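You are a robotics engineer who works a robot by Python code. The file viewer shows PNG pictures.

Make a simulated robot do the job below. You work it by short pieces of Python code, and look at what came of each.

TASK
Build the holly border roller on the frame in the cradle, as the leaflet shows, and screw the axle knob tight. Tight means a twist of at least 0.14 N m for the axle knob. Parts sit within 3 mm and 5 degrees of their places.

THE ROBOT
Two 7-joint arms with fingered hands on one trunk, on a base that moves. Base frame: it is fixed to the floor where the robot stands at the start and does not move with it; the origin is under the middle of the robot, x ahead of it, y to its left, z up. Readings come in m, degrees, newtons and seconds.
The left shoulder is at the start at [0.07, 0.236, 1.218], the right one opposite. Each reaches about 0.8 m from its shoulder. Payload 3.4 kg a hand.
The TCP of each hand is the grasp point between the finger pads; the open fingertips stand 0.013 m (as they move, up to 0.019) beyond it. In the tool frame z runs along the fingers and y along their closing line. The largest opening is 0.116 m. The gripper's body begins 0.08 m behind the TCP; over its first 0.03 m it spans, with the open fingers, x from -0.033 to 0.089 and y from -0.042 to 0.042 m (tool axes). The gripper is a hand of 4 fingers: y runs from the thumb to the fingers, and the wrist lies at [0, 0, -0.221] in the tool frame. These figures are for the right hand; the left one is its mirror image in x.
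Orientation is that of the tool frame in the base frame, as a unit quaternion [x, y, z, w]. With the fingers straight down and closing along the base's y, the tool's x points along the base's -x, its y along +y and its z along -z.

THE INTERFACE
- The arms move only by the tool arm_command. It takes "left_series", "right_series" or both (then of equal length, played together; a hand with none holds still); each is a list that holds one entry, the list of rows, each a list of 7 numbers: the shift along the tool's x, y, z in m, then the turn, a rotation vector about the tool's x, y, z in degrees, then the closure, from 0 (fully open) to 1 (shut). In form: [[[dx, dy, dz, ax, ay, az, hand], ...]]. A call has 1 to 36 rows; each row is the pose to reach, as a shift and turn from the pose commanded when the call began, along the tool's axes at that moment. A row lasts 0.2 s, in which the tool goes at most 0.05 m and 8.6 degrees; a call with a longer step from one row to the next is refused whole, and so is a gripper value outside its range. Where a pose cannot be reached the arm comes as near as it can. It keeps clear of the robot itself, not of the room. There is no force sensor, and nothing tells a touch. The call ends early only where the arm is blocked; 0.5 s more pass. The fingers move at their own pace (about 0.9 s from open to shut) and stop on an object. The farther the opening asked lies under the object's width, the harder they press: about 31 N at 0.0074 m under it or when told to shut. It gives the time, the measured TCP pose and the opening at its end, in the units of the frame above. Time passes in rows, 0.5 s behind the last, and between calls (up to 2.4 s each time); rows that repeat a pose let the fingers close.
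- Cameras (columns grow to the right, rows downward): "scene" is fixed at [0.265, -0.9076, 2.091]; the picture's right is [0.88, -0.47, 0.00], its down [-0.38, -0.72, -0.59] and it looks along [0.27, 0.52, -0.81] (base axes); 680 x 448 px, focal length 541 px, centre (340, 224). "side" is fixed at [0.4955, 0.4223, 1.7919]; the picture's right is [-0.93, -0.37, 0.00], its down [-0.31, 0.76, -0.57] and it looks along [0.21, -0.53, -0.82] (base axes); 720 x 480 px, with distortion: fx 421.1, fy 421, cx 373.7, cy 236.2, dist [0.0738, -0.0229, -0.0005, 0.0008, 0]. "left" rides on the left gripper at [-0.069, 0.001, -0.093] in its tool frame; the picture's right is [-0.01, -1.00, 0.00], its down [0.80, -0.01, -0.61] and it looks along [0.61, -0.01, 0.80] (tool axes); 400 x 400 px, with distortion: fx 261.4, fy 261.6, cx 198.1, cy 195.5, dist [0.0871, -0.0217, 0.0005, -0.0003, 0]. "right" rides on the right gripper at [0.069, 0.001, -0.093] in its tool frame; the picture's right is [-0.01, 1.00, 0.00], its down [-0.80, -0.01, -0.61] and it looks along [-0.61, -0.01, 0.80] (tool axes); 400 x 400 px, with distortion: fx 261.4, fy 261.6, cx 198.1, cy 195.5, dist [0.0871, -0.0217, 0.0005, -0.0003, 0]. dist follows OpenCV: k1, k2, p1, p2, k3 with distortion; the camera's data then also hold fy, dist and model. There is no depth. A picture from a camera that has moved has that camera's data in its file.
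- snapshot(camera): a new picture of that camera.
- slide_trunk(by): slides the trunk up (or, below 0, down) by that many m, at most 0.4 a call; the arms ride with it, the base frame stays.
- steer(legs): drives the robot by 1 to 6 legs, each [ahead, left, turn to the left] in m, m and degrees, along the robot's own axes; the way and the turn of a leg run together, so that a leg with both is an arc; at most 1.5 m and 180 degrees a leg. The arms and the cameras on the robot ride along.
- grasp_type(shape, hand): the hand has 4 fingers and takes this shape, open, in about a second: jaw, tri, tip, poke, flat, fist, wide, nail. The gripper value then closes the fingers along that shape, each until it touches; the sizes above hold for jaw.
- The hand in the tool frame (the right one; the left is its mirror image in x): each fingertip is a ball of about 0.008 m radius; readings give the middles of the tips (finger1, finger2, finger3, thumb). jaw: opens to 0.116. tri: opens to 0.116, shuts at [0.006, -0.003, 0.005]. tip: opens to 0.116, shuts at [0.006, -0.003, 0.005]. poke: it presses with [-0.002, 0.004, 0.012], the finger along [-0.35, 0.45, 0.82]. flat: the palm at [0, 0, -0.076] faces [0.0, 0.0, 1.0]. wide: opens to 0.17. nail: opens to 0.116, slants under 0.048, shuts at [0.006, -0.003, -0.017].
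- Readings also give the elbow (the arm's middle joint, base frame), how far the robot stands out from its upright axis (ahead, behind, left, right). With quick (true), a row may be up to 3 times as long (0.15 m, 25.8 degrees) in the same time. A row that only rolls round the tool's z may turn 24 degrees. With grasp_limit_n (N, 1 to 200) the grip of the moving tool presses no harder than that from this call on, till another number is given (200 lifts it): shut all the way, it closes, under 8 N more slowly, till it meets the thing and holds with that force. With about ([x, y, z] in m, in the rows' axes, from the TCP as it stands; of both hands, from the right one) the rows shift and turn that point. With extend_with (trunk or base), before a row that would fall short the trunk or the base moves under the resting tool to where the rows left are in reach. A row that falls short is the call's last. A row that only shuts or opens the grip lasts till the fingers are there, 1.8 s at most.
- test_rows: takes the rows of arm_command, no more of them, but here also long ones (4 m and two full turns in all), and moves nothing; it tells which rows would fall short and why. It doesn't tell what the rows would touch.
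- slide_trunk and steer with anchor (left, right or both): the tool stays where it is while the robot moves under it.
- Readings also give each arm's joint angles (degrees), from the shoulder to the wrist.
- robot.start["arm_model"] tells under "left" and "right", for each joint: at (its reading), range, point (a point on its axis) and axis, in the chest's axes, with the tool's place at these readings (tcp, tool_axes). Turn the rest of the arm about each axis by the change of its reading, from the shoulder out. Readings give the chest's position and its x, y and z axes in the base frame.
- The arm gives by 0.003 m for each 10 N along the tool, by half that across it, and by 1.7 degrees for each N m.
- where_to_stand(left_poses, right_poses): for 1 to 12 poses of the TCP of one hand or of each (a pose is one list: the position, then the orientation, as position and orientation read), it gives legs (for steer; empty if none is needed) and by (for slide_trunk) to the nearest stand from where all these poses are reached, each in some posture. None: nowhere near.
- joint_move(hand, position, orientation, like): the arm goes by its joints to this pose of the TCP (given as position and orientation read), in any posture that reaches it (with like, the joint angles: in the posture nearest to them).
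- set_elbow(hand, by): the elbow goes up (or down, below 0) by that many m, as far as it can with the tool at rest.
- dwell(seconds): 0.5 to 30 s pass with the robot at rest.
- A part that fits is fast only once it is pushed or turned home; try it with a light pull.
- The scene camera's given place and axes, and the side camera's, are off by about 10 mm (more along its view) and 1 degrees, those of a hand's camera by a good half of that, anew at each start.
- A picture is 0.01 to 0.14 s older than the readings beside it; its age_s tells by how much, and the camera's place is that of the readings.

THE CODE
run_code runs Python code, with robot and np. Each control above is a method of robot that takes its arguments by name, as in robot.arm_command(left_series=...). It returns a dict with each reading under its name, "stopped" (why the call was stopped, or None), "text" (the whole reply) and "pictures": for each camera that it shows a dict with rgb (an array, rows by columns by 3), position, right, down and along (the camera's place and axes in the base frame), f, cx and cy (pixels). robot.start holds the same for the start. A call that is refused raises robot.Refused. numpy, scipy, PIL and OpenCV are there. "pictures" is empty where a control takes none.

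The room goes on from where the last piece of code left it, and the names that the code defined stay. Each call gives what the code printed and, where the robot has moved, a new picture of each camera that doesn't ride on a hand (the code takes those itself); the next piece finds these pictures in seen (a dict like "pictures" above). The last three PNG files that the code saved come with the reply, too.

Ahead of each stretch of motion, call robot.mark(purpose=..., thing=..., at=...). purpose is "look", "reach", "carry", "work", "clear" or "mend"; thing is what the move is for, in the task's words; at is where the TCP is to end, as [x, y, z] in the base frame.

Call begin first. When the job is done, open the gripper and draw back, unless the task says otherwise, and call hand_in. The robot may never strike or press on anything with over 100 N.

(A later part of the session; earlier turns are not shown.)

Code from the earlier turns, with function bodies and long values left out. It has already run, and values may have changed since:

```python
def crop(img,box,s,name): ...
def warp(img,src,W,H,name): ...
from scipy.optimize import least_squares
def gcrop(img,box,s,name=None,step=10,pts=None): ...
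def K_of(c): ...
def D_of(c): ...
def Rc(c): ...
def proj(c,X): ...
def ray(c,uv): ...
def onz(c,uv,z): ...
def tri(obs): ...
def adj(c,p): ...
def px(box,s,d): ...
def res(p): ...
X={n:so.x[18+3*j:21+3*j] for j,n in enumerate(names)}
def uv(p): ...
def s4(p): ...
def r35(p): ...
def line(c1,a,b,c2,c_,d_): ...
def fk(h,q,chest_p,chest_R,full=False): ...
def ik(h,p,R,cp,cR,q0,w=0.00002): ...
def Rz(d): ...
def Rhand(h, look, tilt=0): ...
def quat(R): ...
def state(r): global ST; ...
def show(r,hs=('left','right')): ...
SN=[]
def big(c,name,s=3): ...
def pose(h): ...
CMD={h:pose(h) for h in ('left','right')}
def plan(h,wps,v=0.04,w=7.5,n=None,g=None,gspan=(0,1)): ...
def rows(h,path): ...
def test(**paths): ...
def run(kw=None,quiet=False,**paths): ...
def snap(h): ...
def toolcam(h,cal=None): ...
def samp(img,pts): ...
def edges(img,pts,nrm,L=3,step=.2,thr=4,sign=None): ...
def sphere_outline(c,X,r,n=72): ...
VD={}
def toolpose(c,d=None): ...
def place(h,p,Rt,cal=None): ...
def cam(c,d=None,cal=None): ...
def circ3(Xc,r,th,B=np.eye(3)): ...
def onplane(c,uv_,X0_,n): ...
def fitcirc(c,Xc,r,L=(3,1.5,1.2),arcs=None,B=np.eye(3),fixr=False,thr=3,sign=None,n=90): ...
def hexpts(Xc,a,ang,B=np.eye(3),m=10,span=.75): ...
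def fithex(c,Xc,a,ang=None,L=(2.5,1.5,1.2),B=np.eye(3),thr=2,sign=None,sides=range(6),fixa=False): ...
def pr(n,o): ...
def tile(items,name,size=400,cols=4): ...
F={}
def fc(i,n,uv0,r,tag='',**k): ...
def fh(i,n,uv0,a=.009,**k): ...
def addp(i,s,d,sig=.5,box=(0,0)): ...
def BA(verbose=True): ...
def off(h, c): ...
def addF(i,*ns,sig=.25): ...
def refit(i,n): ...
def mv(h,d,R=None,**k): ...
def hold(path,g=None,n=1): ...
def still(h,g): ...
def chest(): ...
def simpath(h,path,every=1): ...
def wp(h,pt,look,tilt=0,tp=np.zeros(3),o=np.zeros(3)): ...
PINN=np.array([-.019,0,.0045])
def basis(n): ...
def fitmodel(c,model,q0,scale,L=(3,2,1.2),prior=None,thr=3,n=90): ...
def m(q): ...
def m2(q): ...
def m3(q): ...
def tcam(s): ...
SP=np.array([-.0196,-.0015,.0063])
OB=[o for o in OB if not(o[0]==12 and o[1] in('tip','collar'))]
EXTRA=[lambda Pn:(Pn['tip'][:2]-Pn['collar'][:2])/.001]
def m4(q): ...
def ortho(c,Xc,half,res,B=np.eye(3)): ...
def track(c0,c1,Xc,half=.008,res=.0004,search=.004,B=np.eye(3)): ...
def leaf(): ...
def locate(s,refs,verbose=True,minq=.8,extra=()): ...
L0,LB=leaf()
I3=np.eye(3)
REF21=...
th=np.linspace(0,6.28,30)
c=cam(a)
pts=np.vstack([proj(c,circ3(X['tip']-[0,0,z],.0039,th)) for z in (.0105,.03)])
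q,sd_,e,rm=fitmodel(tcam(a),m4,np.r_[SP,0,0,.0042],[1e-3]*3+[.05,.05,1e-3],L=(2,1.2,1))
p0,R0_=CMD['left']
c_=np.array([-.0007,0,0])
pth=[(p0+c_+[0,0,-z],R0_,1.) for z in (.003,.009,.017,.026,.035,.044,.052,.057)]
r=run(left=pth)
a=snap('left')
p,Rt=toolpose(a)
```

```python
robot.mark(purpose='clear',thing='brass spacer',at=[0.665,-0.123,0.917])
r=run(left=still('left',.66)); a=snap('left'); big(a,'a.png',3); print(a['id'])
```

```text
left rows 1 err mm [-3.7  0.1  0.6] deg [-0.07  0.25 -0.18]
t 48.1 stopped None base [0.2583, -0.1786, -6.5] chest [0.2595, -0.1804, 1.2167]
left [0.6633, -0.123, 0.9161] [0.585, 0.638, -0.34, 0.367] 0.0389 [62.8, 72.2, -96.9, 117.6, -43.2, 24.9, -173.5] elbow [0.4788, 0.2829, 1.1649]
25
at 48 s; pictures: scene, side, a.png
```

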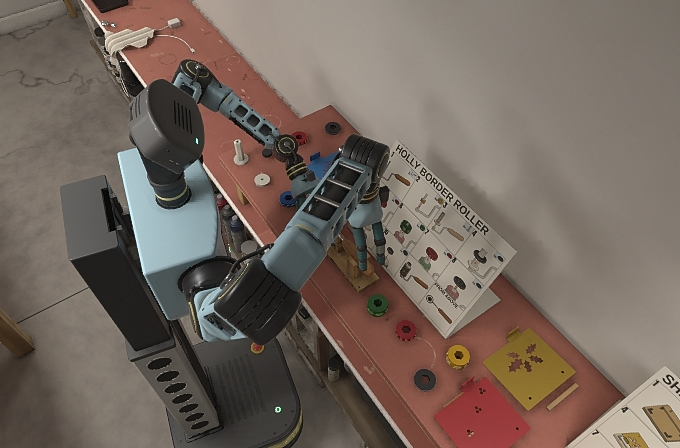

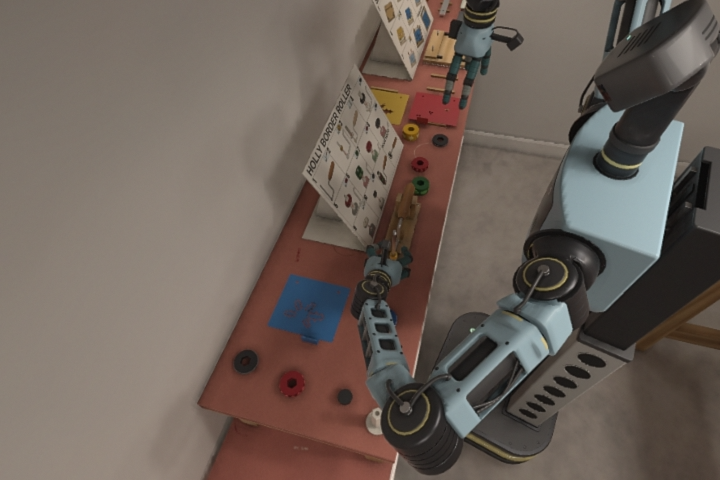

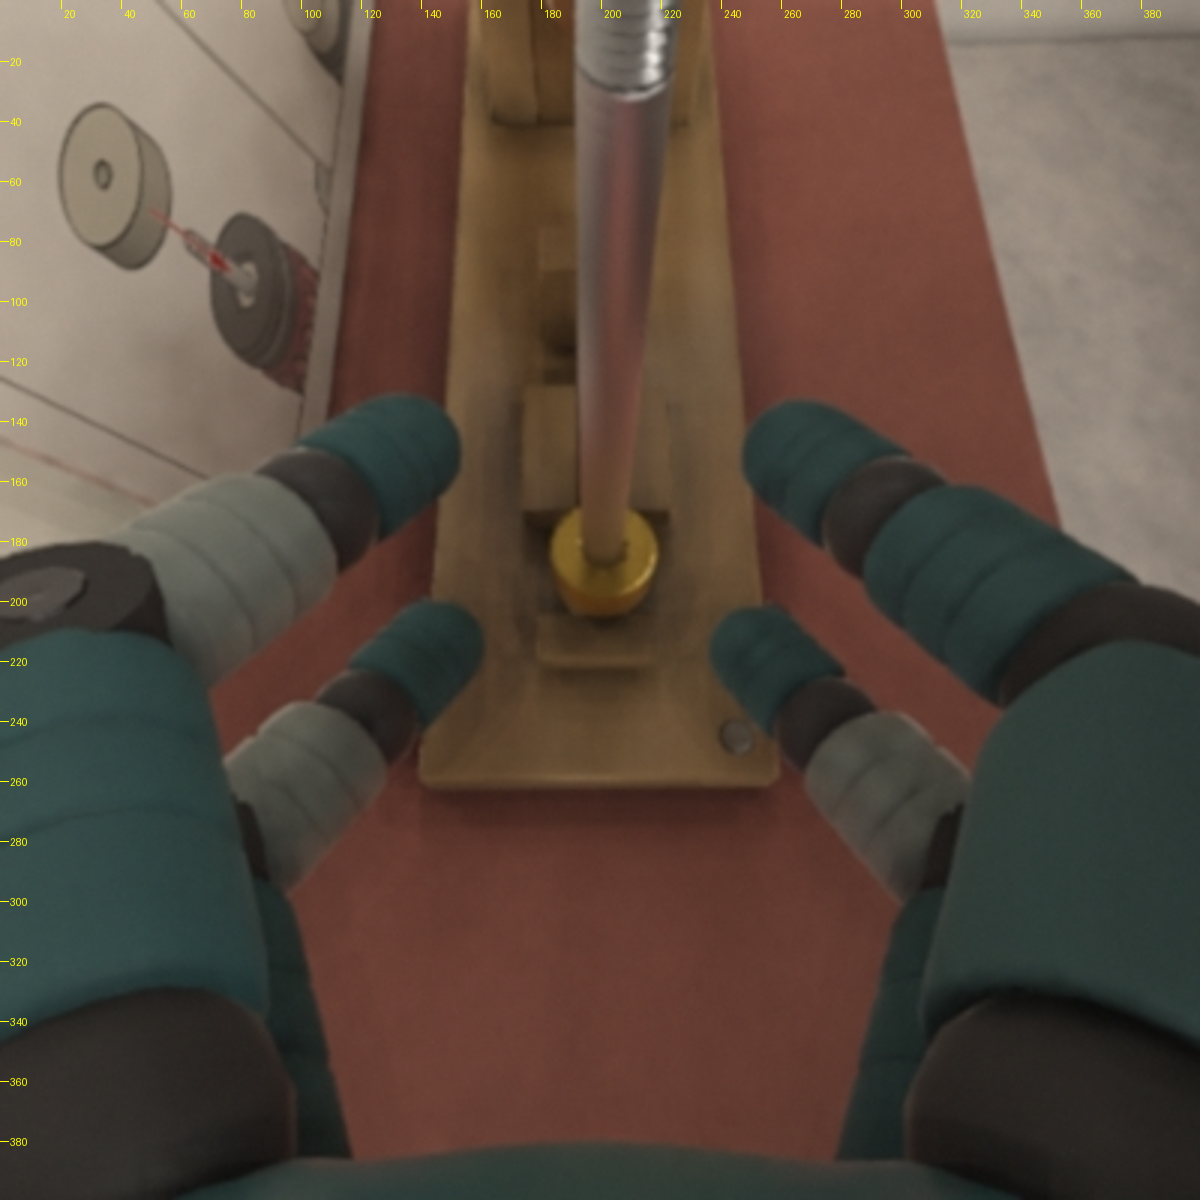

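```python
a=SN[25]; locate(a,REF21); c=cam(a)
q,sd_,e,rm=fitmodel(c,lambda q:[(q[:3],.00993,I3,[(120,60)])],np.r_[X['tip'][:2],.892],[1e-3]*3); print('spacer top',q,sd_,rm)
for z in (.888,.89,.892,.894): print(z,onz(c,proj(c,q),z))
its=[(a,(200,187),30,e)]
c=cam(SN[5]); print(X['core'])
pts=np.vstack([proj(c,hexpts(X['core'],.0097,an)[0]) for an in (0,)])
its.append((SN[5],(108,338),25,pts))
for u in [(113,329),(122,339.5),(119,348),(101,350)]:
    w=onz(c,[u],X['core'][2])[0]-X['core']; print(u,np.linalg.norm(w),np.degrees(np.arctan2(w[1],w[0])))
tile(its,'a.png',700)
```

```text
locate 3 of 14 [ 1.22 -0.29  0.06] [0.02 0.04 0.13] res [[-0.51, 0.07], [0.71, -1.42], [-0.05, 0.2]]
spacer top [ 0.6646 -0.1399  0.8907] [0.     0.0002 0.0004] 0.16273883401418665
0.888 [[ 0.6647 -0.1412  0.888 ]]
0.89 [[ 0.6646 -0.1402  0.89  ]]
0.892 [[ 0.6646 -0.1393  0.892 ]]
0.894 [[ 0.6646 -0.1383  0.894 ]]
[0.5639 0.2429 0.9392]
(113, 329) 0.011302754681724255 -26.590767865122753
(122, 339.5) 0.010510704595412385 -88.43160684757638
(119, 348) 0.01105967702861255 -135.35036592105007
(101, 350) 0.010976807346200636 152.13676708372788
at 48 s; pictures: a.png
```

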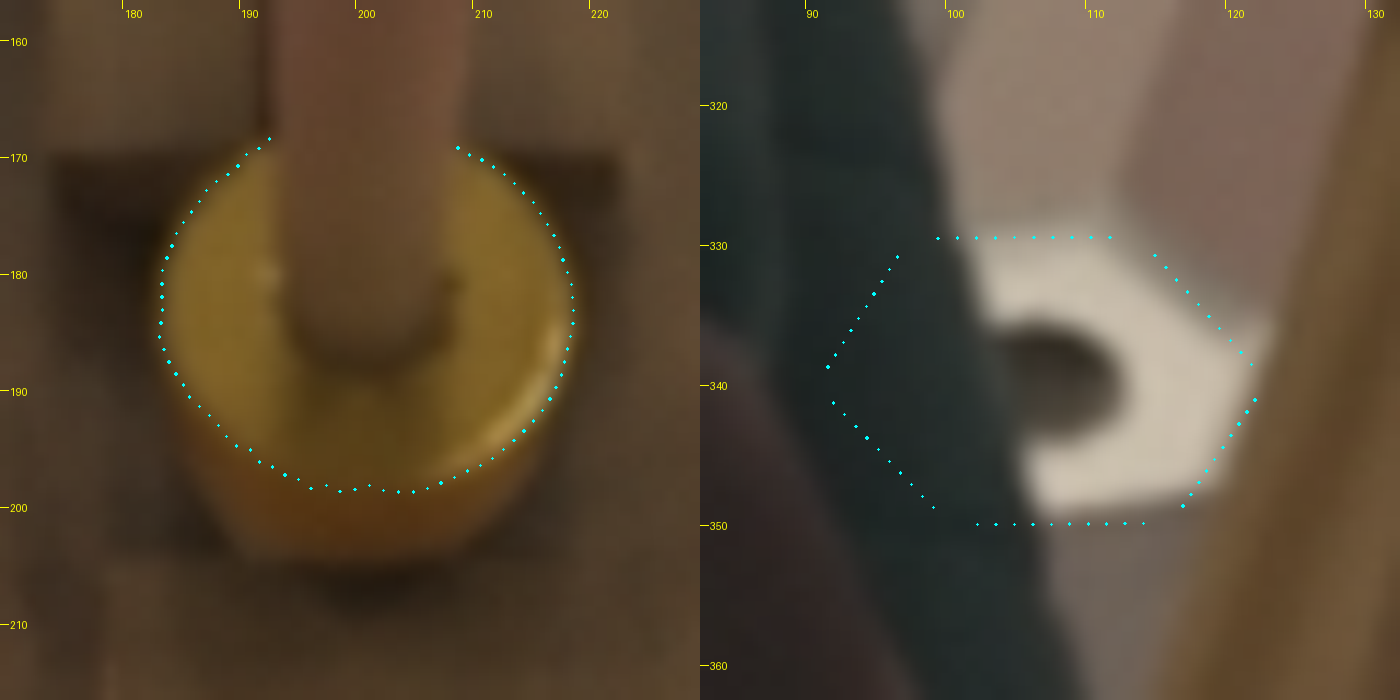

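```python
cx_,cy_,cz_=X['core']; oL=np.array([-.002,.0005,0])
p0,R0_=CMD['left']
pth=plan('left',[(p0+[-.002,.045,.02],R0_),wp('left',[.655,.06,1.0],150,25,PINN,oL),wp('left',[cx_,cy_,.98],220,0,PINN,oL)],g=.66)
simpath('left',pth,4); print(len(pth))
t=robot.test_rows(left_series=[rows('left',pth)])['text']; print(t)
if t.startswith('every'):
    robot.mark(purpose='reach',thing='hex core',at=[0.549,0.231,0.93])
    r=run(left=pth); a=snap('left'); big(a,'a.png',3); print(a['id'])
```

```text
0 [  49.   75.  -81.  117.  -47.   30. -171.] 0.0 elbow [0.46  0.293 1.156] wrist [0.65  0.088 1.035]
4 [  41.   99.  -65.  134.  -65.   28. -134.] 0.0 elbow [0.383 0.319 1.237] wrist [0.598 0.139 1.118]
8 [ 49. 107. -61. 143. -91.  45. -84.] 0.0086 elbow [0.349 0.318 1.264] wrist [0.575 0.129 1.184]
12 [ 79. 109. -83. 143. -95.  68. -60.] 0.0103 elbow [0.325 0.32  1.232] wrist [0.572 0.143 1.206]
16 [ 88. 118. -90. 142. -95.  80. -42.] 0.0 elbow [0.282 0.312 1.219] wrist [0.556 0.179 1.211]
20 [ 88. 123. -91. 136. -91.  87. -31.] 0.0 elbow [0.256 0.304 1.22 ] wrist [0.551 0.23  1.206]
21
left hand would fall short: row 9, 10, 11, 12, 13, 14, 15, 16, 17, 18, 19 (row 9: joint 4 at its end (1 is at the shoulder); short by 0.015 m and 7.0 degrees; another posture of the arm reaches the last pose; with extend_with the robot looks for a place from which the rows are in reach)
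left fingertips at the last pose, as now bent (base frame): [[0.545, 0.265, 0.982], [0.517, 0.24, 0.982], [0.551, 0.198, 0.982], [0.581, 0.222, 0.981]]
at 48 s; pictures: scene, side
```

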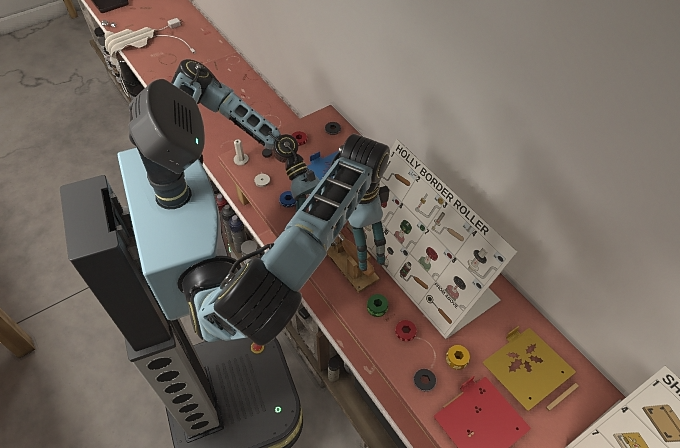

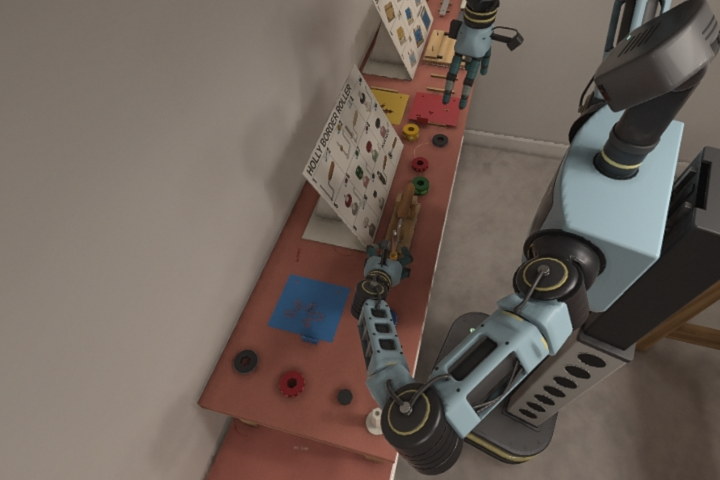

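```python
pthL=plan('left',[(p0+[-.002,.045,.02],R0_),wp('left',[.68,.07,.985],135,18,PINN,oL),wp('left',[.625,.2,.995],190,2,PINN,oL),wp('left',[cx_,cy_,.98],220,0,PINN,oL)],g=.66)
print(len(pthL)); print(robot.test_rows(left_series=[rows('left',pthL)])['text'])
pthR=plan('right',[wp('right',[.625,-.315,1.03],75,-10)],n=len(pthL))
ext=[wp('right',[.675,-.402,.93],90,0)+(0,),wp('right',[.675,-.402,.88],90,0)+(0,),wp('right',[.665,-.3,1.02],90,0)+(0,),wp('right',[.665,-.14,1.02],90,0)+(0,),wp('right',[.665,-.14,.92],90,0)+(0,)]
print(robot.test_rows(right_series=[rows('right',pthR+ext)])['text'])
simpath('right',pthR+ext,3)
```

```text
22
every row is in reach
left fingertips at the last pose, as now bent (base frame): [[0.545, 0.265, 0.982], [0.517, 0.24, 0.982], [0.551, 0.198, 0.982], [0.581, 0.222, 0.981]]
right hand would fall short: row 25, 26, 27 (row 25: joint 1, 2 at its end (1 is at the shoulder); short by 0.066 m and 0.0 degrees; another posture of the arm reaches the last pose; with extend_with the robot looks for a place from which the rows are in reach)
right fingertips at the last pose, as now bent (base frame): [[0.597, -0.158, 0.917], [0.597, -0.12, 0.917], [0.729, -0.12, 0.917], [0.729, -0.158, 0.916]]
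0 [-10. 146.  38. 109. -33.  85. 130.] 0.0 elbow [ 0.346 -0.567  1.446] wrist [ 0.603 -0.403  1.446]
3 [-12. 146.  38. 114. -34.  79. 121.] 0.0 elbow [ 0.352 -0.567  1.444] wrist [ 0.601 -0.394  1.418]
6 [-14. 146.  38. 117. -36.  72. 112.] 0.0 elbow [ 0.362 -0.569  1.441] wrist [ 0.601 -0.386  1.389]
9 [-18. 146.  39. 120. -39.  67. 103.] 0.0 elbow [ 0.377 -0.57   1.436] wrist [ 0.602 -0.379  1.36 ]
12 [-23. 146.  40. 123. -43.  62.  95.] 0.0 elbow [ 0.394 -0.572  1.427] wrist [ 0.603 -0.372  1.331]
15 [-29. 146.  42. 124. -47.  57.  87.] 0.0 elbow [ 0.415 -0.574  1.415] wrist [ 0.606 -0.365  1.302]
18 [-36. 146.  44. 124. -53.  54.  80.] 0.0 elbow [ 0.438 -0.576  1.398] wrist [ 0.611 -0.358  1.272]
21 [-42. 146.  46. 123. -58.  52.  74.] 0.0 elbow [ 0.457 -0.577  1.38 ] wrist [ 0.615 -0.352  1.248]
24 [-65. 146.  68. 112. -74.  73.  66.] 0.015 elbow [ 0.506 -0.578  1.31 ] wrist [ 0.654 -0.319  1.243]
26 [-65. 146.  57. 125. -86.  40.  79.] 0.1416 elbow [ 0.507 -0.58   1.304] wrist [ 0.6   -0.321  1.172]
at 48 s; pictures: scene, side
```

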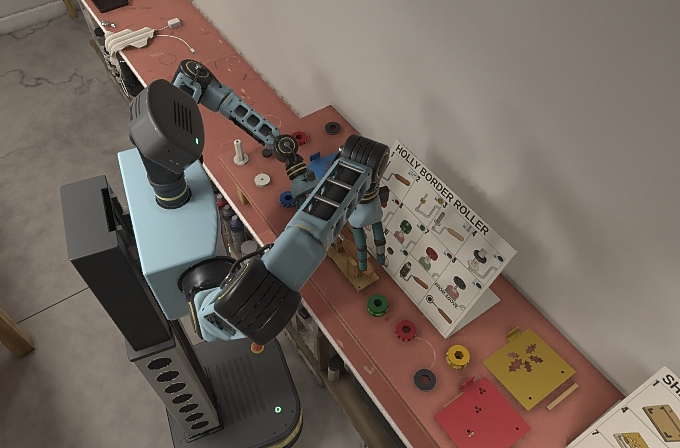

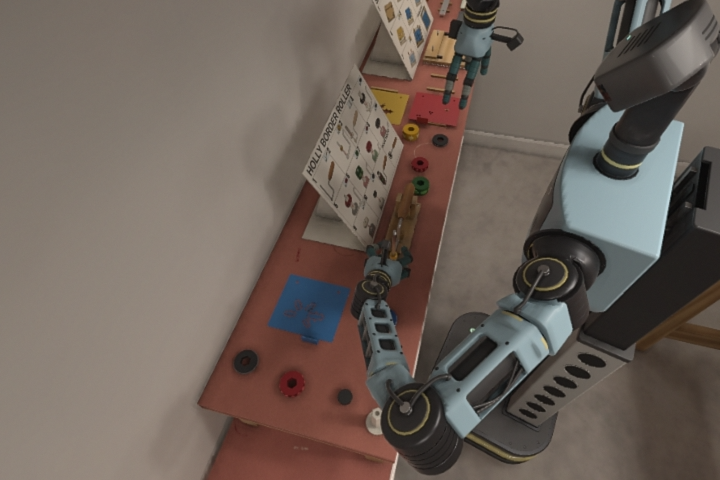

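```python
robot.mark(purpose='reach',thing='hex core',at=[0.549,0.231,0.93])
r=run(left=pthL); a=snap('left'); big(a,'a.png',3); print(a['id'])
cp,cR=chest(); q0=np.array(ST['right_joint angles'])
pT,RT=wp('right',[.625,-.315,1.03],75,-10)
for seed in ([90,70,90,120,90,90,0],[90,70,-90,120,-90,90,0],[90,70,90,120,-90,-90,0],[90,70,-90,120,90,-90,0],[60,70,-60,120,-90,90,60],[90,70,-90,120,90,90,60]):
    qq,e=ik('right',pT,RT,cp,cR,np.array(seed,float)); print(qq.round(0),round(e,4),fk('right',qq,cp,cR,True)[2][3])
```

```text
left rows 22 err mm [-3.5  1.4  2.1] deg [-0.19  0.18 -0.01]
t 53.0 stopped None base [0.2583, -0.1786, -6.5] chest [0.2585, -0.1795, 1.2176]
left [0.5478, 0.2316, 0.9866] [-0.342, 0.94, -0.001, -0.002] 0.0388 [53.6, 128.2, -68.5, 136.7, -80.6, 68.8, -32.7] elbow [0.2675, 0.2903, 1.3147]
26
[169.  75. 146. 143. 163.   0. 148.] 0.2004 [ 0.3017 -0.6913  1.2702]
[ 92.  47. -87. 123. -85.  83.  84.] 0.0 [ 0.4819 -0.6257  1.228 ]
[ 135.  -22.  146.  109. -111.  -85.  129.] 0.1467 [ 0.508  -0.3571  1.3838]
[ 92.  47. -86. 123.  95. -83. -96.] 0.0 [ 0.482  -0.6256  1.2279]
[ 70.  43. -63. 123. -95.  98.  84.] 0.0 [ 0.4859 -0.6122  1.155 ]
[ 149.   22. -146.  123.  -40.   41.   61.] 0.0 [ 0.4414 -0.5267  1.4279]
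at 53 s; pictures: scene, side, a.png
```

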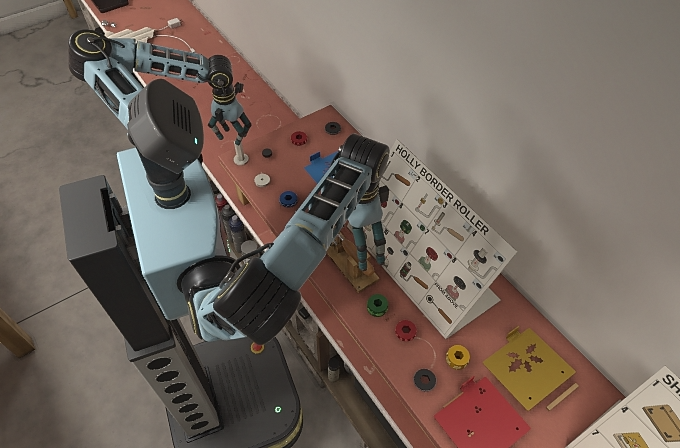

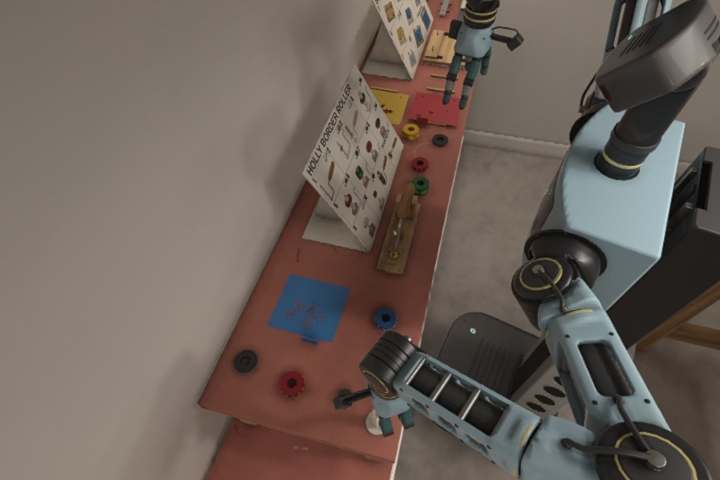

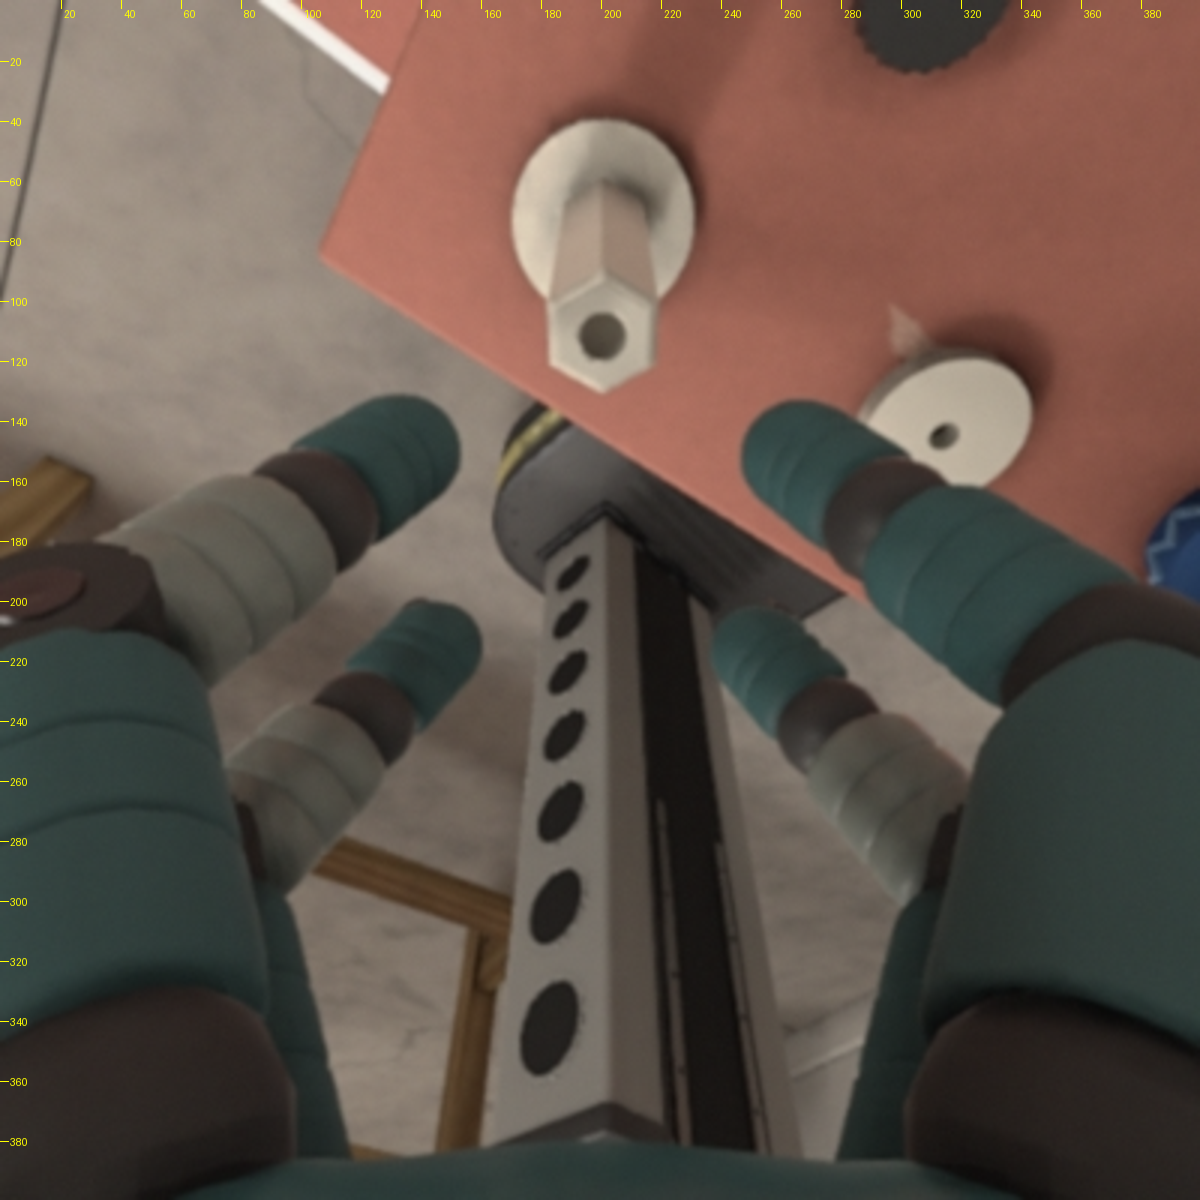

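```python
its=[]; X['flange']=np.r_[X['core'][:2],.865]
fc(26,'core',(200.3,111.5),.0042); F[(26,'core_h')]=fithex(cam(SN[26]),F[(26,'core')]['X'],.01,10,sides=[1,2,3,4]); pr('hex',F[(26,'core_h')]); its.append((SN[26],(200,111),26,F[(26,'core_h')]['e']))
fc(26,'flange',(200.7,72),.023,arcs=[(320,220)]); fc(26,'cap',(314.5,145),.0042); fc(26,'cap',(314.5,145),.023,'_o',arcs=[(310,140)])
fc(5,'flange',(135,269),.023,arcs=[(270,80)]); fc(13,'flange',(55,160),.023,arcs=[(40,220)])
tile(its,'a.png',350)
addF(26,'core','flange'); OB.append((26,'cap',F[(26,'cap_o')]['uv'],.25)); addF(5,'flange',sig=.4); addF(13,'flange',sig=.5)
EXTRA.append(lambda Pn:(Pn['core'][:2]-Pn['flange'][:2])/.0001)
BA(False)
for n in('core','flange','cap','tip','sc1'): print(n,X[n])
p,Rt=toolpose(SN[26]); print('pinch',p+Rt@PINN,off('left',SN[26]))
```

```text
(26, 'core') {'X': array([0.5635, 0.2435, 0.9392]), 'r': np.float64(0.0043), 'uv': array([200.3348, 111.862 ]), 'rms': np.float64(0.0551), 'n': np.int64(90)}
hex {'X': array([0.5633, 0.2438, 0.9392]), 'a': np.float64(0.0094), 'ang': np.float64(10.6215), 'uv': array([199.6851, 111.8164]), 'rms': np.float64(0.148), 'n': np.int64(40), 'cost': np.float64(2.4371)}
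(26, 'flange') {'X': array([0.564 , 0.2437, 0.865 ]), 'r': np.float64(0.023), 'uv': array([200.5246,  75.4728]), 'rms': np.float64(0.0439), 'n': np.int64(64)}
(26, 'cap') {'X': array([0.5867, 0.1309, 0.868 ]), 'r': np.float64(0.004), 'uv': array([314.2566, 145.0998]), 'rms': np.float64(0.022), 'n': np.int64(90)}
(26, 'cap_o') {'X': array([0.5867, 0.1309, 0.868 ]), 'r': np.float64(0.0232), 'uv': array([314.3128, 145.0023]), 'rms': np.float64(0.0287), 'n': np.int64(47)}
(5, 'flange') {'X': array([0.565 , 0.2427, 0.865 ]), 'r': np.float64(0.023), 'uv': array([132.8859, 269.6867]), 'rms': np.float64(0.0366), 'n': np.int64(40)}
(13, 'flange') {'X': array([0.5706, 0.2406, 0.865 ]), 'r': np.float64(0.0275), 'uv': array([ 62.6918, 163.8401]), 'rms': np.float64(0.4751), 'n': np.int64(31)}
cost 35.744738519126024 181
left [ 0.04 -0.41 -2.84] [-0.08 -0.12 -0.52] sd [0.5  0.47 0.58] [0.11 0.09 0.09]
right [ 1.46 -4.32  0.82] [-0.23  0.03  0.29] sd [0.93 0.96 1.01] [0.16 0.15 0.13]
core [0.5633 0.243  0.9389]
flange [0.5633 0.243  0.8624]
cap [0.5867 0.1305 0.868 ]
tip [ 0.665  -0.1394  0.9931]
sc1 [0.7199 0.1211 0.8598]
pinch [0.5629 0.2431 0.9815] [-0.003   0.0007  0.0016]
at 53 s; pictures: a.png
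```

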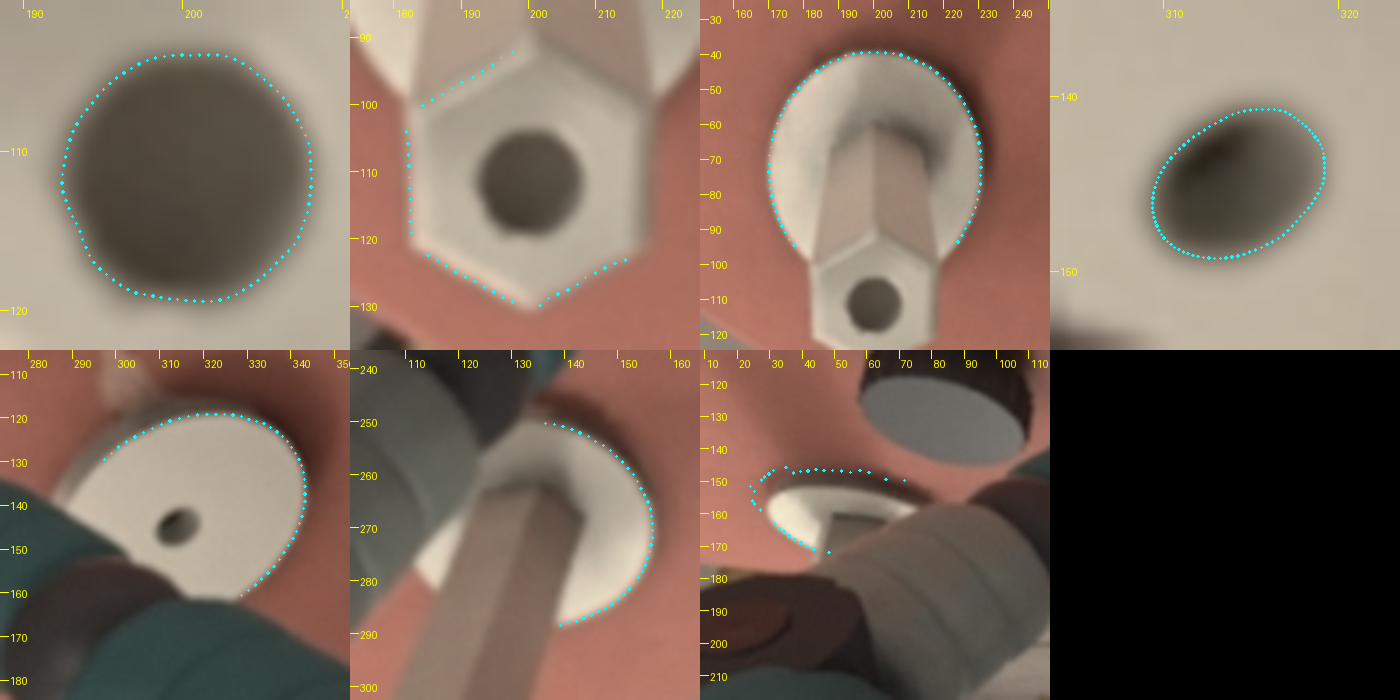

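```python
OB=[o for o in OB if not(o[0]==13 and o[1]=='flange')]
its=[]; c=cam(SN[13]); o=fitcirc(c,np.r_[X['core'][:2],.864],.023,L=(2,1.2),arcs=[(50,210)]); pr('fl13',o); OB.append((13,'flange',o['uv'],.5)); BA(False)
for n in('core','flange'): print(n,X[n])
oL=off('left',SN[26])
pth=plan('left',[wp('left',np.r_[X['core'][:2],.922],220.6,0,PINN,oL)],v=.022,g=.74)
r=run(left=pth); a=snap('left')
c=cam(a); o=fitcirc(c,X['core'],.0043); p,Rt=toolpose(a); print('core top in tool',Rt.T@(o['X']-p),o['r'])
its=[(a,(200,140),100,o['e'])]
if np.linalg.norm((Rt.T@(o['X']-p))[:2]-[-.019,0])<.002:
    r=run(left=still('left',1.0)*5,kw=dict(grasp_limit_n=8)); print(r['left_fingertips']); a=snap('left'); its.append((a,(200,140),100,None))
tile(its,'a.png',700)
```

```text
fl13 {'X': array([0.5634, 0.2429, 0.864 ]), 'r': np.float64(0.0237), 'uv': array([ 60.8972, 165.7627]), 'rms': np.float64(0.045), 'n': np.int64(41)}
cost 31.301776427234383 181
left [ 0.09 -0.7  -2.91] [-0.15 -0.13 -0.48] sd [0.5  0.47 0.58] [0.11 0.09 0.09]
right [ 1.48 -4.3   0.76] [-0.21  0.02  0.31] sd [0.93 0.96 1.01] [0.16 0.15 0.13]
core [0.5637 0.2431 0.9394]
flange [0.5637 0.2431 0.8638]
left rows 4 err mm [-2.5  1.9  0.5] deg [-0.08  0.21 -0.1 ]
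t 54.5 stopped None base [0.2583, -0.1786, -6.5] chest [0.2587, -0.1796, 1.2176]
left [0.5498, 0.232, 0.9255] [-0.346, 0.938, 0.0, -0.002] 0.0295 [48.2, 122.1, -76.3, 134.2, -90.2, 59.2, -28.2] elbow [0.2976, 0.3024, 1.305]
core top in tool [-0.0179 -0.0011 -0.0145] 0.00424885723196264
left rows 5 err mm [-2.3  2.   0.5] deg [-0.08  0.21 -0.1 ]
t 56.6 stopped None base [0.2583, -0.1786, -6.5] chest [0.2588, -0.1795, 1.2176]
left [0.55, 0.2321, 0.9255] [-0.346, 0.938, 0.0, -0.002] 0.011 [48.2, 122.1, -76.3, 134.2, -90.2, 59.3, -28.2] elbow [0.2976, 0.3024, 1.305]
[[-0.0187, 0.0173, 0.0036], [0.0192, 0.0064, 0.0036], [0.0194, -0.0064, 0.0034], [-0.019, -0.0152, 0.0037]]
at 57 s; pictures: scene, side, a.png
```

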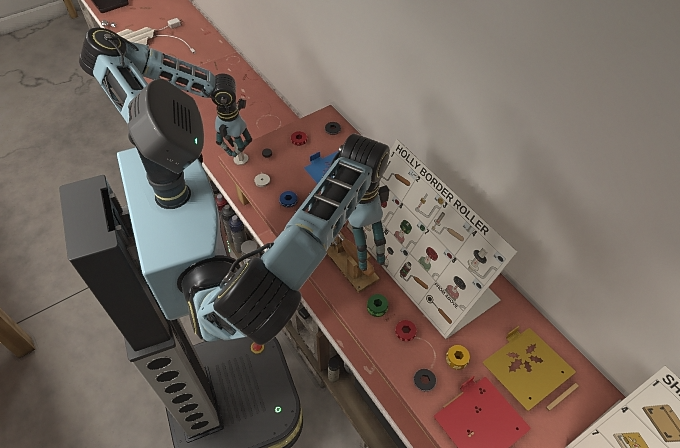

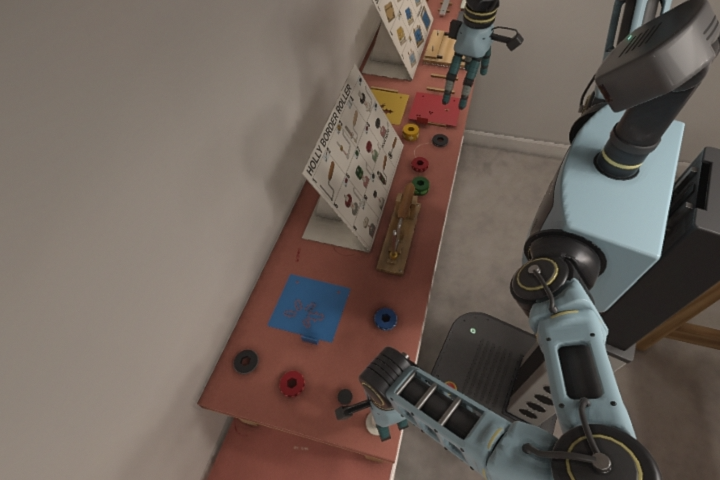

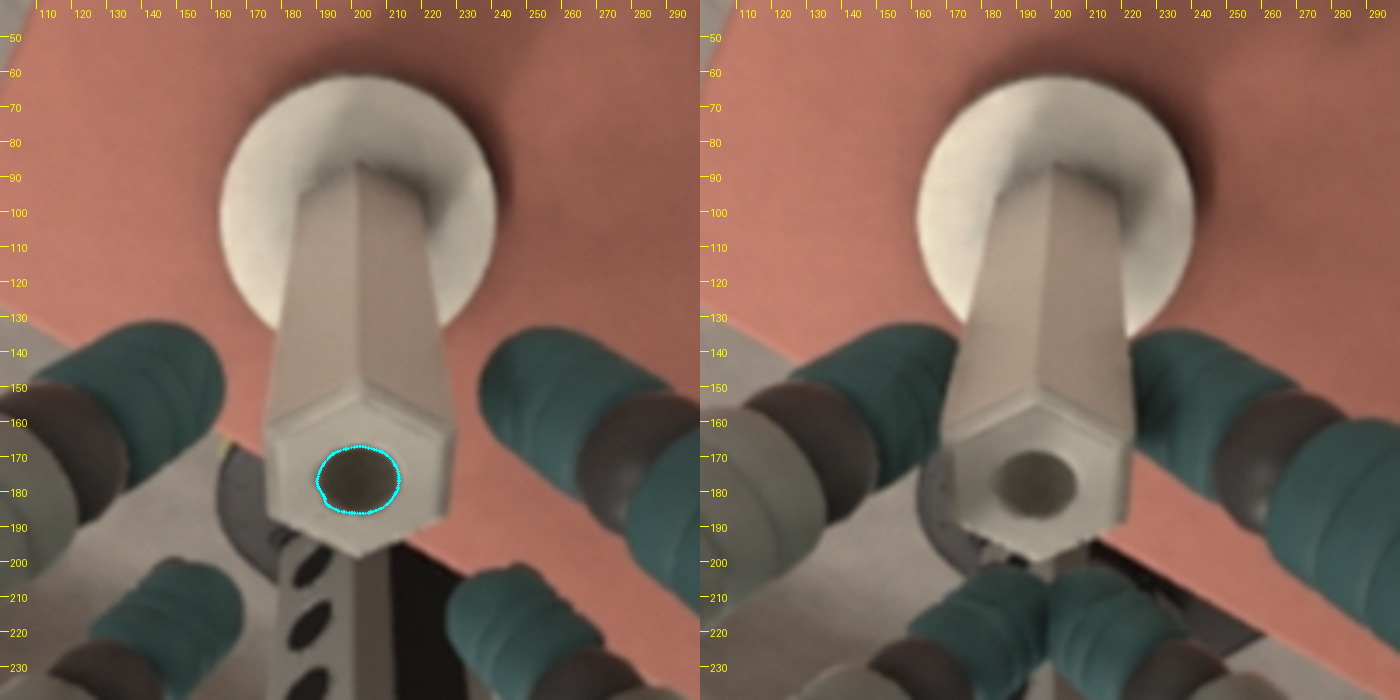

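```python
cp,cR=chest(); q0=np.array(ST['right_joint angles'])
qq,e=ik('right',pT,RT,cp,cR,np.array([92,47,-87,123,-85,83,84.]))
for t in np.linspace(0,1,11):
    p_,R_,pts=fk('right',q0+(qq-q0)*t,cp,cR,True); print(round(t,1),p_.round(3),R_[:,2].round(2),'elbow',pts[3].round(2),'wrist',pts[5].round(2),'cam',(p_+R_@[.089,0,-.09]).round(2))
```

```text
0.0 [ 0.6   -0.402  1.232] [ 0.  0. -1.] elbow [ 0.34 -0.56  1.45] wrist [ 0.6  -0.4   1.45] cam [ 0.51 -0.39  1.32]
0.1 [ 0.601 -0.475  1.241] [ 0.1   0.06 -0.99] elbow [ 0.3  -0.6   1.43] wrist [ 0.58 -0.49  1.46] cam [ 0.51 -0.46  1.32]
0.2 [ 0.594 -0.53   1.229] [ 0.17  0.14 -0.98] elbow [ 0.27 -0.63  1.39] wrist [ 0.56 -0.56  1.45] cam [ 0.49 -0.52  1.31]
0.3 [ 0.59  -0.561  1.201] [ 0.2   0.23 -0.95] elbow [ 0.25 -0.66  1.34] wrist [ 0.54 -0.61  1.41] cam [ 0.49 -0.56  1.27]
0.4 [ 0.593 -0.565  1.165] [ 0.21  0.32 -0.92] elbow [ 0.25 -0.68  1.3 ] wrist [ 0.55 -0.64  1.37] cam [ 0.49 -0.58  1.23]
0.5 [ 0.605 -0.544  1.129] [ 0.19  0.4  -0.9 ] elbow [ 0.27 -0.69  1.25] wrist [ 0.56 -0.63  1.33] cam [ 0.5  -0.58  1.19]
0.6 [ 0.619 -0.503  1.099] [ 0.15  0.45 -0.88] elbow [ 0.31 -0.7   1.22] wrist [ 0.59 -0.6   1.29] cam [ 0.52 -0.56  1.16]
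0.7 [ 0.631 -0.451  1.077] [ 0.09  0.46 -0.88] elbow [ 0.35 -0.69  1.2 ] wrist [ 0.61 -0.55  1.27] cam [ 0.54 -0.53  1.13]
0.8 [ 0.635 -0.395  1.061] [ 0.04  0.42 -0.91] elbow [ 0.4  -0.68  1.19] wrist [ 0.63 -0.49  1.26] cam [ 0.57 -0.49  1.12]
0.9 [ 0.632 -0.347  1.046] [ 0.02  0.32 -0.95] elbow [ 0.44 -0.65  1.2 ] wrist [ 0.63 -0.42  1.26] cam [ 0.58 -0.45  1.11]
1.0 [ 0.625 -0.315  1.03 ] [ 0.04  0.17 -0.98] elbow [ 0.48 -0.63  1.23] wrist [ 0.61 -0.35  1.25] cam [ 0.6  -0.41  1.1 ]
at 57 s; pictures: none, as the robot has not moved
```

```python
robot.mark(purpose='reach',thing='green disc',at=[0.675,-0.402,0.88])
r=state(robot.joint_move(hand='right',position=[float(x) for x in pT],orientation=[float(x) for x in quat(RT)],like=[float(x) for x in qq])); show(r)
CMD['right']=(pT,RT)
b=snap('right'); big(b,'a.png',3); print(b['id'],off('right',b))
```

```text
t 60.2 stopped None base [0.2583, -0.1786, -6.5] chest [0.26, -0.1793, 1.2204]
left [0.5499, 0.2321, 0.9255] [-0.346, 0.938, 0.0, -0.002] 0.011 [48.7, 121.8, -77.2, 134.1, -90.9, 59.1, -28.0] elbow [0.2961, 0.296, 1.3053]
right [0.625, -0.3154, 1.0295] [-0.608, 0.789, 0.053, 0.068] 0.1158 [89.4, 47.3, -83.9, 124.0, -86.4, 85.0, 85.0] elbow [0.4821, -0.6263, 1.2186]
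29 [ 0.0001 -0.0001 -0.    ]
at 60 s; pictures: scene, side, a.png
```

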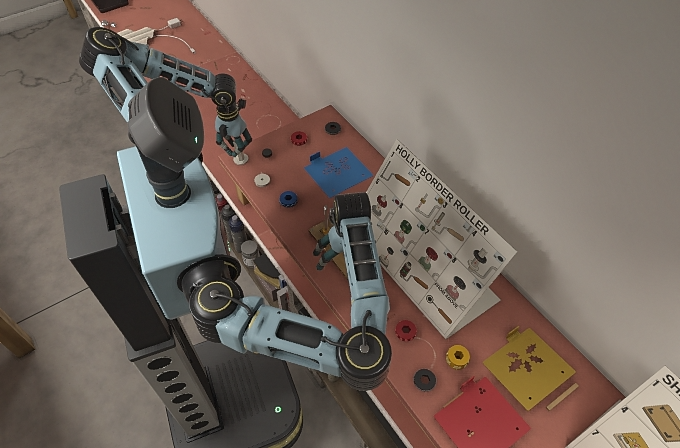

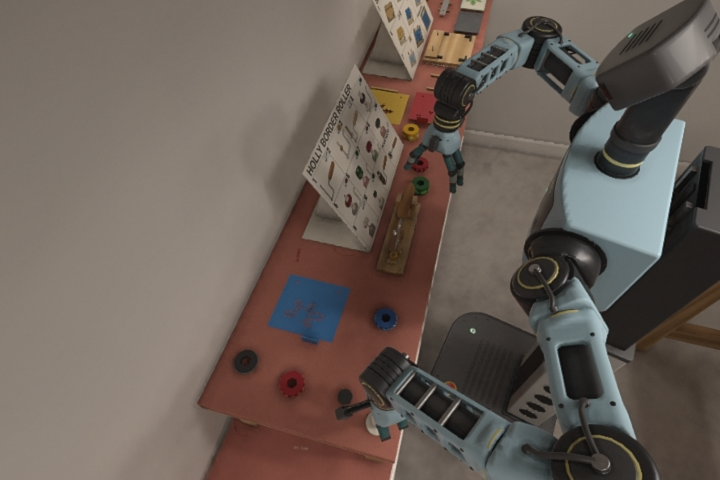

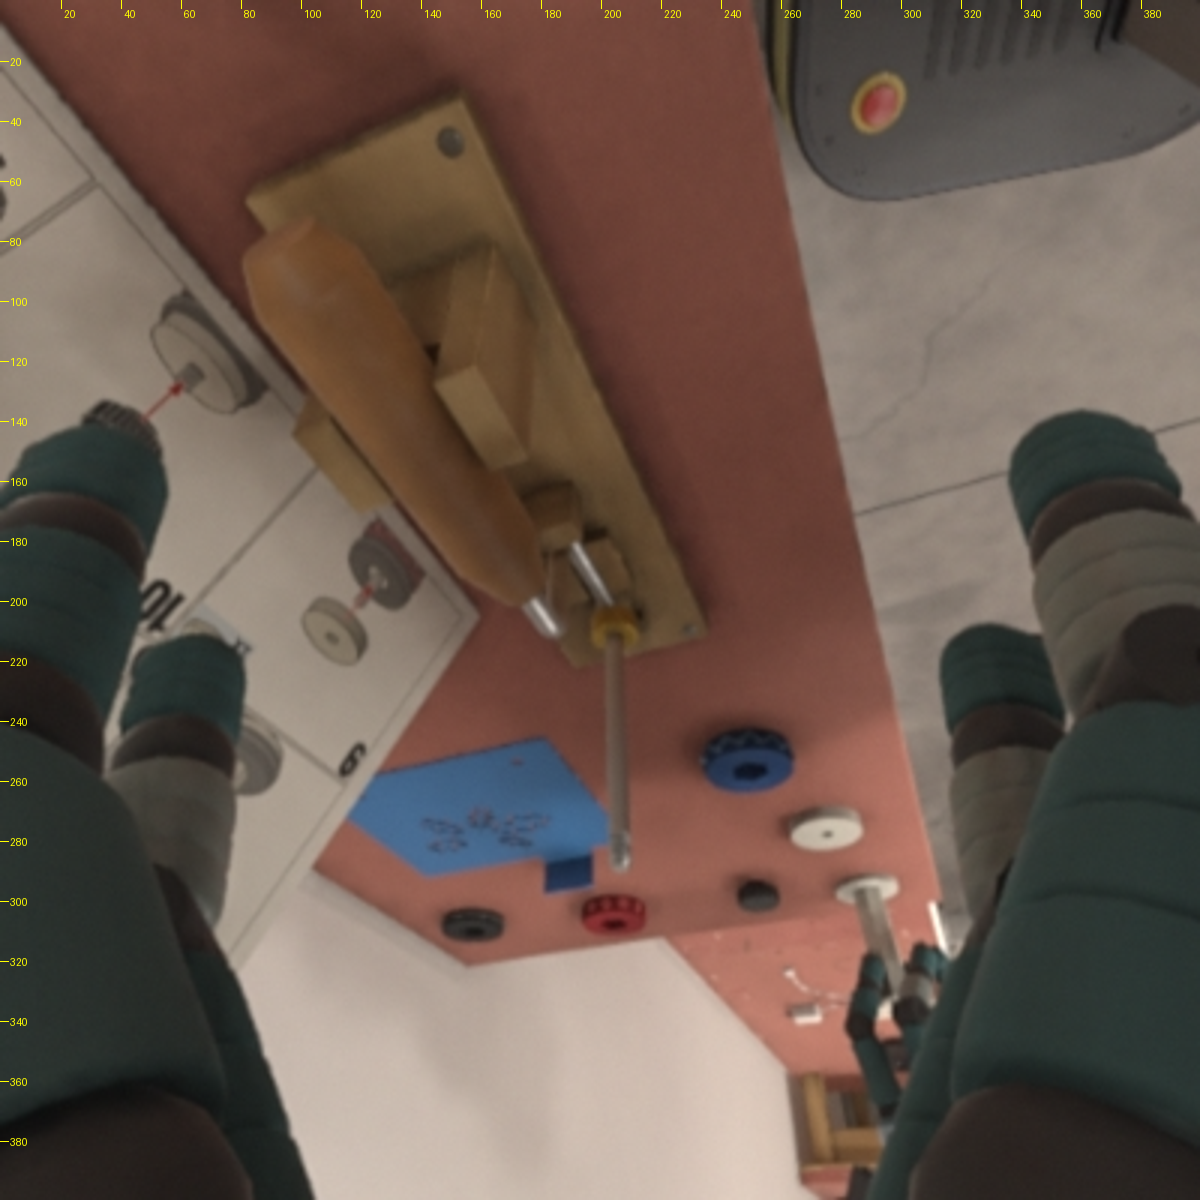

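```python
its=[]
fc(29,'s2',(150,47),.0037,L=(1.5,1),thr=1.5); fc(29,'cap',(275.2,277.7),.0232,L=(2,1)); fh(29,'blue',(249.3,256.3),.0102,ang=4,L=(1.5,1),fixa=True); fc(29,'blue',(249.3,256.3),.0255,'_o',L=(2,1),arcs=[(170,10)]); fc(29,'redL',(204.5,306),.0255,L=(1.5,1),arcs=[(170,10)]); fc(29,'blackL',(157,309),.0255,L=(1.5,1),arcs=[(170,10)])
its.append((SN[29],(206,283),12,None)); its.append((SN[29],(205,208),14,None))
tile(its,'a.png',350)
addF(29,'s2','cap',sig=.3); OB.append((29,'blue',F[(29,'blue_o')]['uv'],.3)); addF(29,'redL','blackL',sig=.5)
addp(29,3,dict(s1=(689,630),lf1=(480,616),sh1=(517,762),sc3=(545,737)),.5)
BA(False); print(proj(cam(SN[29]),X['tip']))
oL=np.array([-.002,.001,0]); tx,ty,tz=X['tip']; p0,R0_=CMD['left']
pth=plan('left',[(p0+[.004,0,.05],R0_),wp('left',[.63,.15,1.045],208,0,PINN,oL),wp('left',[.665,0.0,1.07],192,0,PINN,oL),wp('left',[tx,ty+.055,1.072],185,0,PINN,oL)],v=.032)
full=pth+[wp('left',[tx,ty,z],185,0,PINN,oL)+(1,) for z in (1.07,1.03,.99,.953)]
print(len(pth)); simpath('left',full,3); print(robot.test_rows(left_series=[rows('left',full)])['text'])
```

```text
(29, 's2') {'X': array([ 0.6584, -0.3319,  0.8704]), 'r': np.float64(0.0037), 'uv': array([149.7505,  47.0809]), 'rms': np.float64(0.0539), 'n': np.int64(90)}
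(29, 'cap') {'X': array([0.5851, 0.1303, 0.8681]), 'r': np.float64(0.0233), 'uv': array([275.0697, 277.636 ]), 'rms': np.float64(0.1291), 'n': np.int64(90)}
(29, 'blue') {'X': array([0.6233, 0.0264, 0.8727]), 'a': np.float64(0.0102), 'ang': np.float64(5.0171), 'uv': array([249.3972, 256.8724]), 'rms': np.float64(0.3928), 'n': np.int64(60), 'cost': np.float64(2.1548)}
(29, 'blue_o') {'X': array([0.6232, 0.0256, 0.8727]), 'r': np.float64(0.0252), 'uv': array([249.3473, 256.6302]), 'rms': np.float64(0.1217), 'n': np.int64(50)}
(29, 'redL') {'X': array([0.7598, 0.2368, 0.8721]), 'r': np.float64(0.0257), 'uv': array([204.2469, 307.3346]), 'rms': np.float64(0.1378), 'n': np.int64(51)}
(29, 'blackL') {'X': array([0.8791, 0.2298, 0.8677]), 'r': np.float64(0.0253), 'uv': array([157.0294, 309.8554]), 'rms': np.float64(0.1168), 'n': np.int64(57)}
cost 34.140648704673126 199
left [ 0.17 -0.72 -2.83] [-0.15 -0.13 -0.45] sd [0.49 0.47 0.57] [0.1  0.09 0.09]
right [ 1.12 -4.54  0.23] [-0.22 -0.02  0.36] sd [0.79 0.84 0.85] [0.11 0.11 0.11]
[[206.132  289.2872]]
14
0 [ 51. 122. -75. 135. -89.  63. -28.] 0.0 elbow [0.292 0.303 1.304] wrist [0.553 0.23  1.164]
3 [ 60. 118. -63. 135. -80.  81. -29.] 0.0 elbow [0.299 0.31  1.284] wrist [0.581 0.201 1.239]
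6 [ 65.  93. -53. 133. -81.  98. -18.] 0.0 elbow [0.398 0.319 1.233] wrist [0.623 0.118 1.277]
9 [ 70.  67. -53. 129. -85. 109.  -8.] 0.0 elbow [0.506 0.275 1.193] wrist [0.646 0.024 1.294]
12 [ 75.  45. -59. 123. -88. 113.  -2.] 0.0 elbow [0.578 0.201 1.179] wrist [ 0.648 -0.071  1.298]
15 [ 75.  33. -68. 117. -96. 108.   2.] 0.0 elbow [0.605 0.146 1.166] wrist [ 0.648 -0.142  1.256]
17 [  70.   35.  -77.  117. -104.   98.    0.] 0.0 elbow [0.594 0.156 1.143] wrist [ 0.648 -0.142  1.179]
every row is in reach
left fingertips at the last pose, as now bent (base frame): [[0.663, -0.122, 0.955], [0.626, -0.137, 0.955], [0.627, -0.149, 0.955], [0.665, -0.154, 0.955]]
at 60 s; pictures: scene, side, a.png
```

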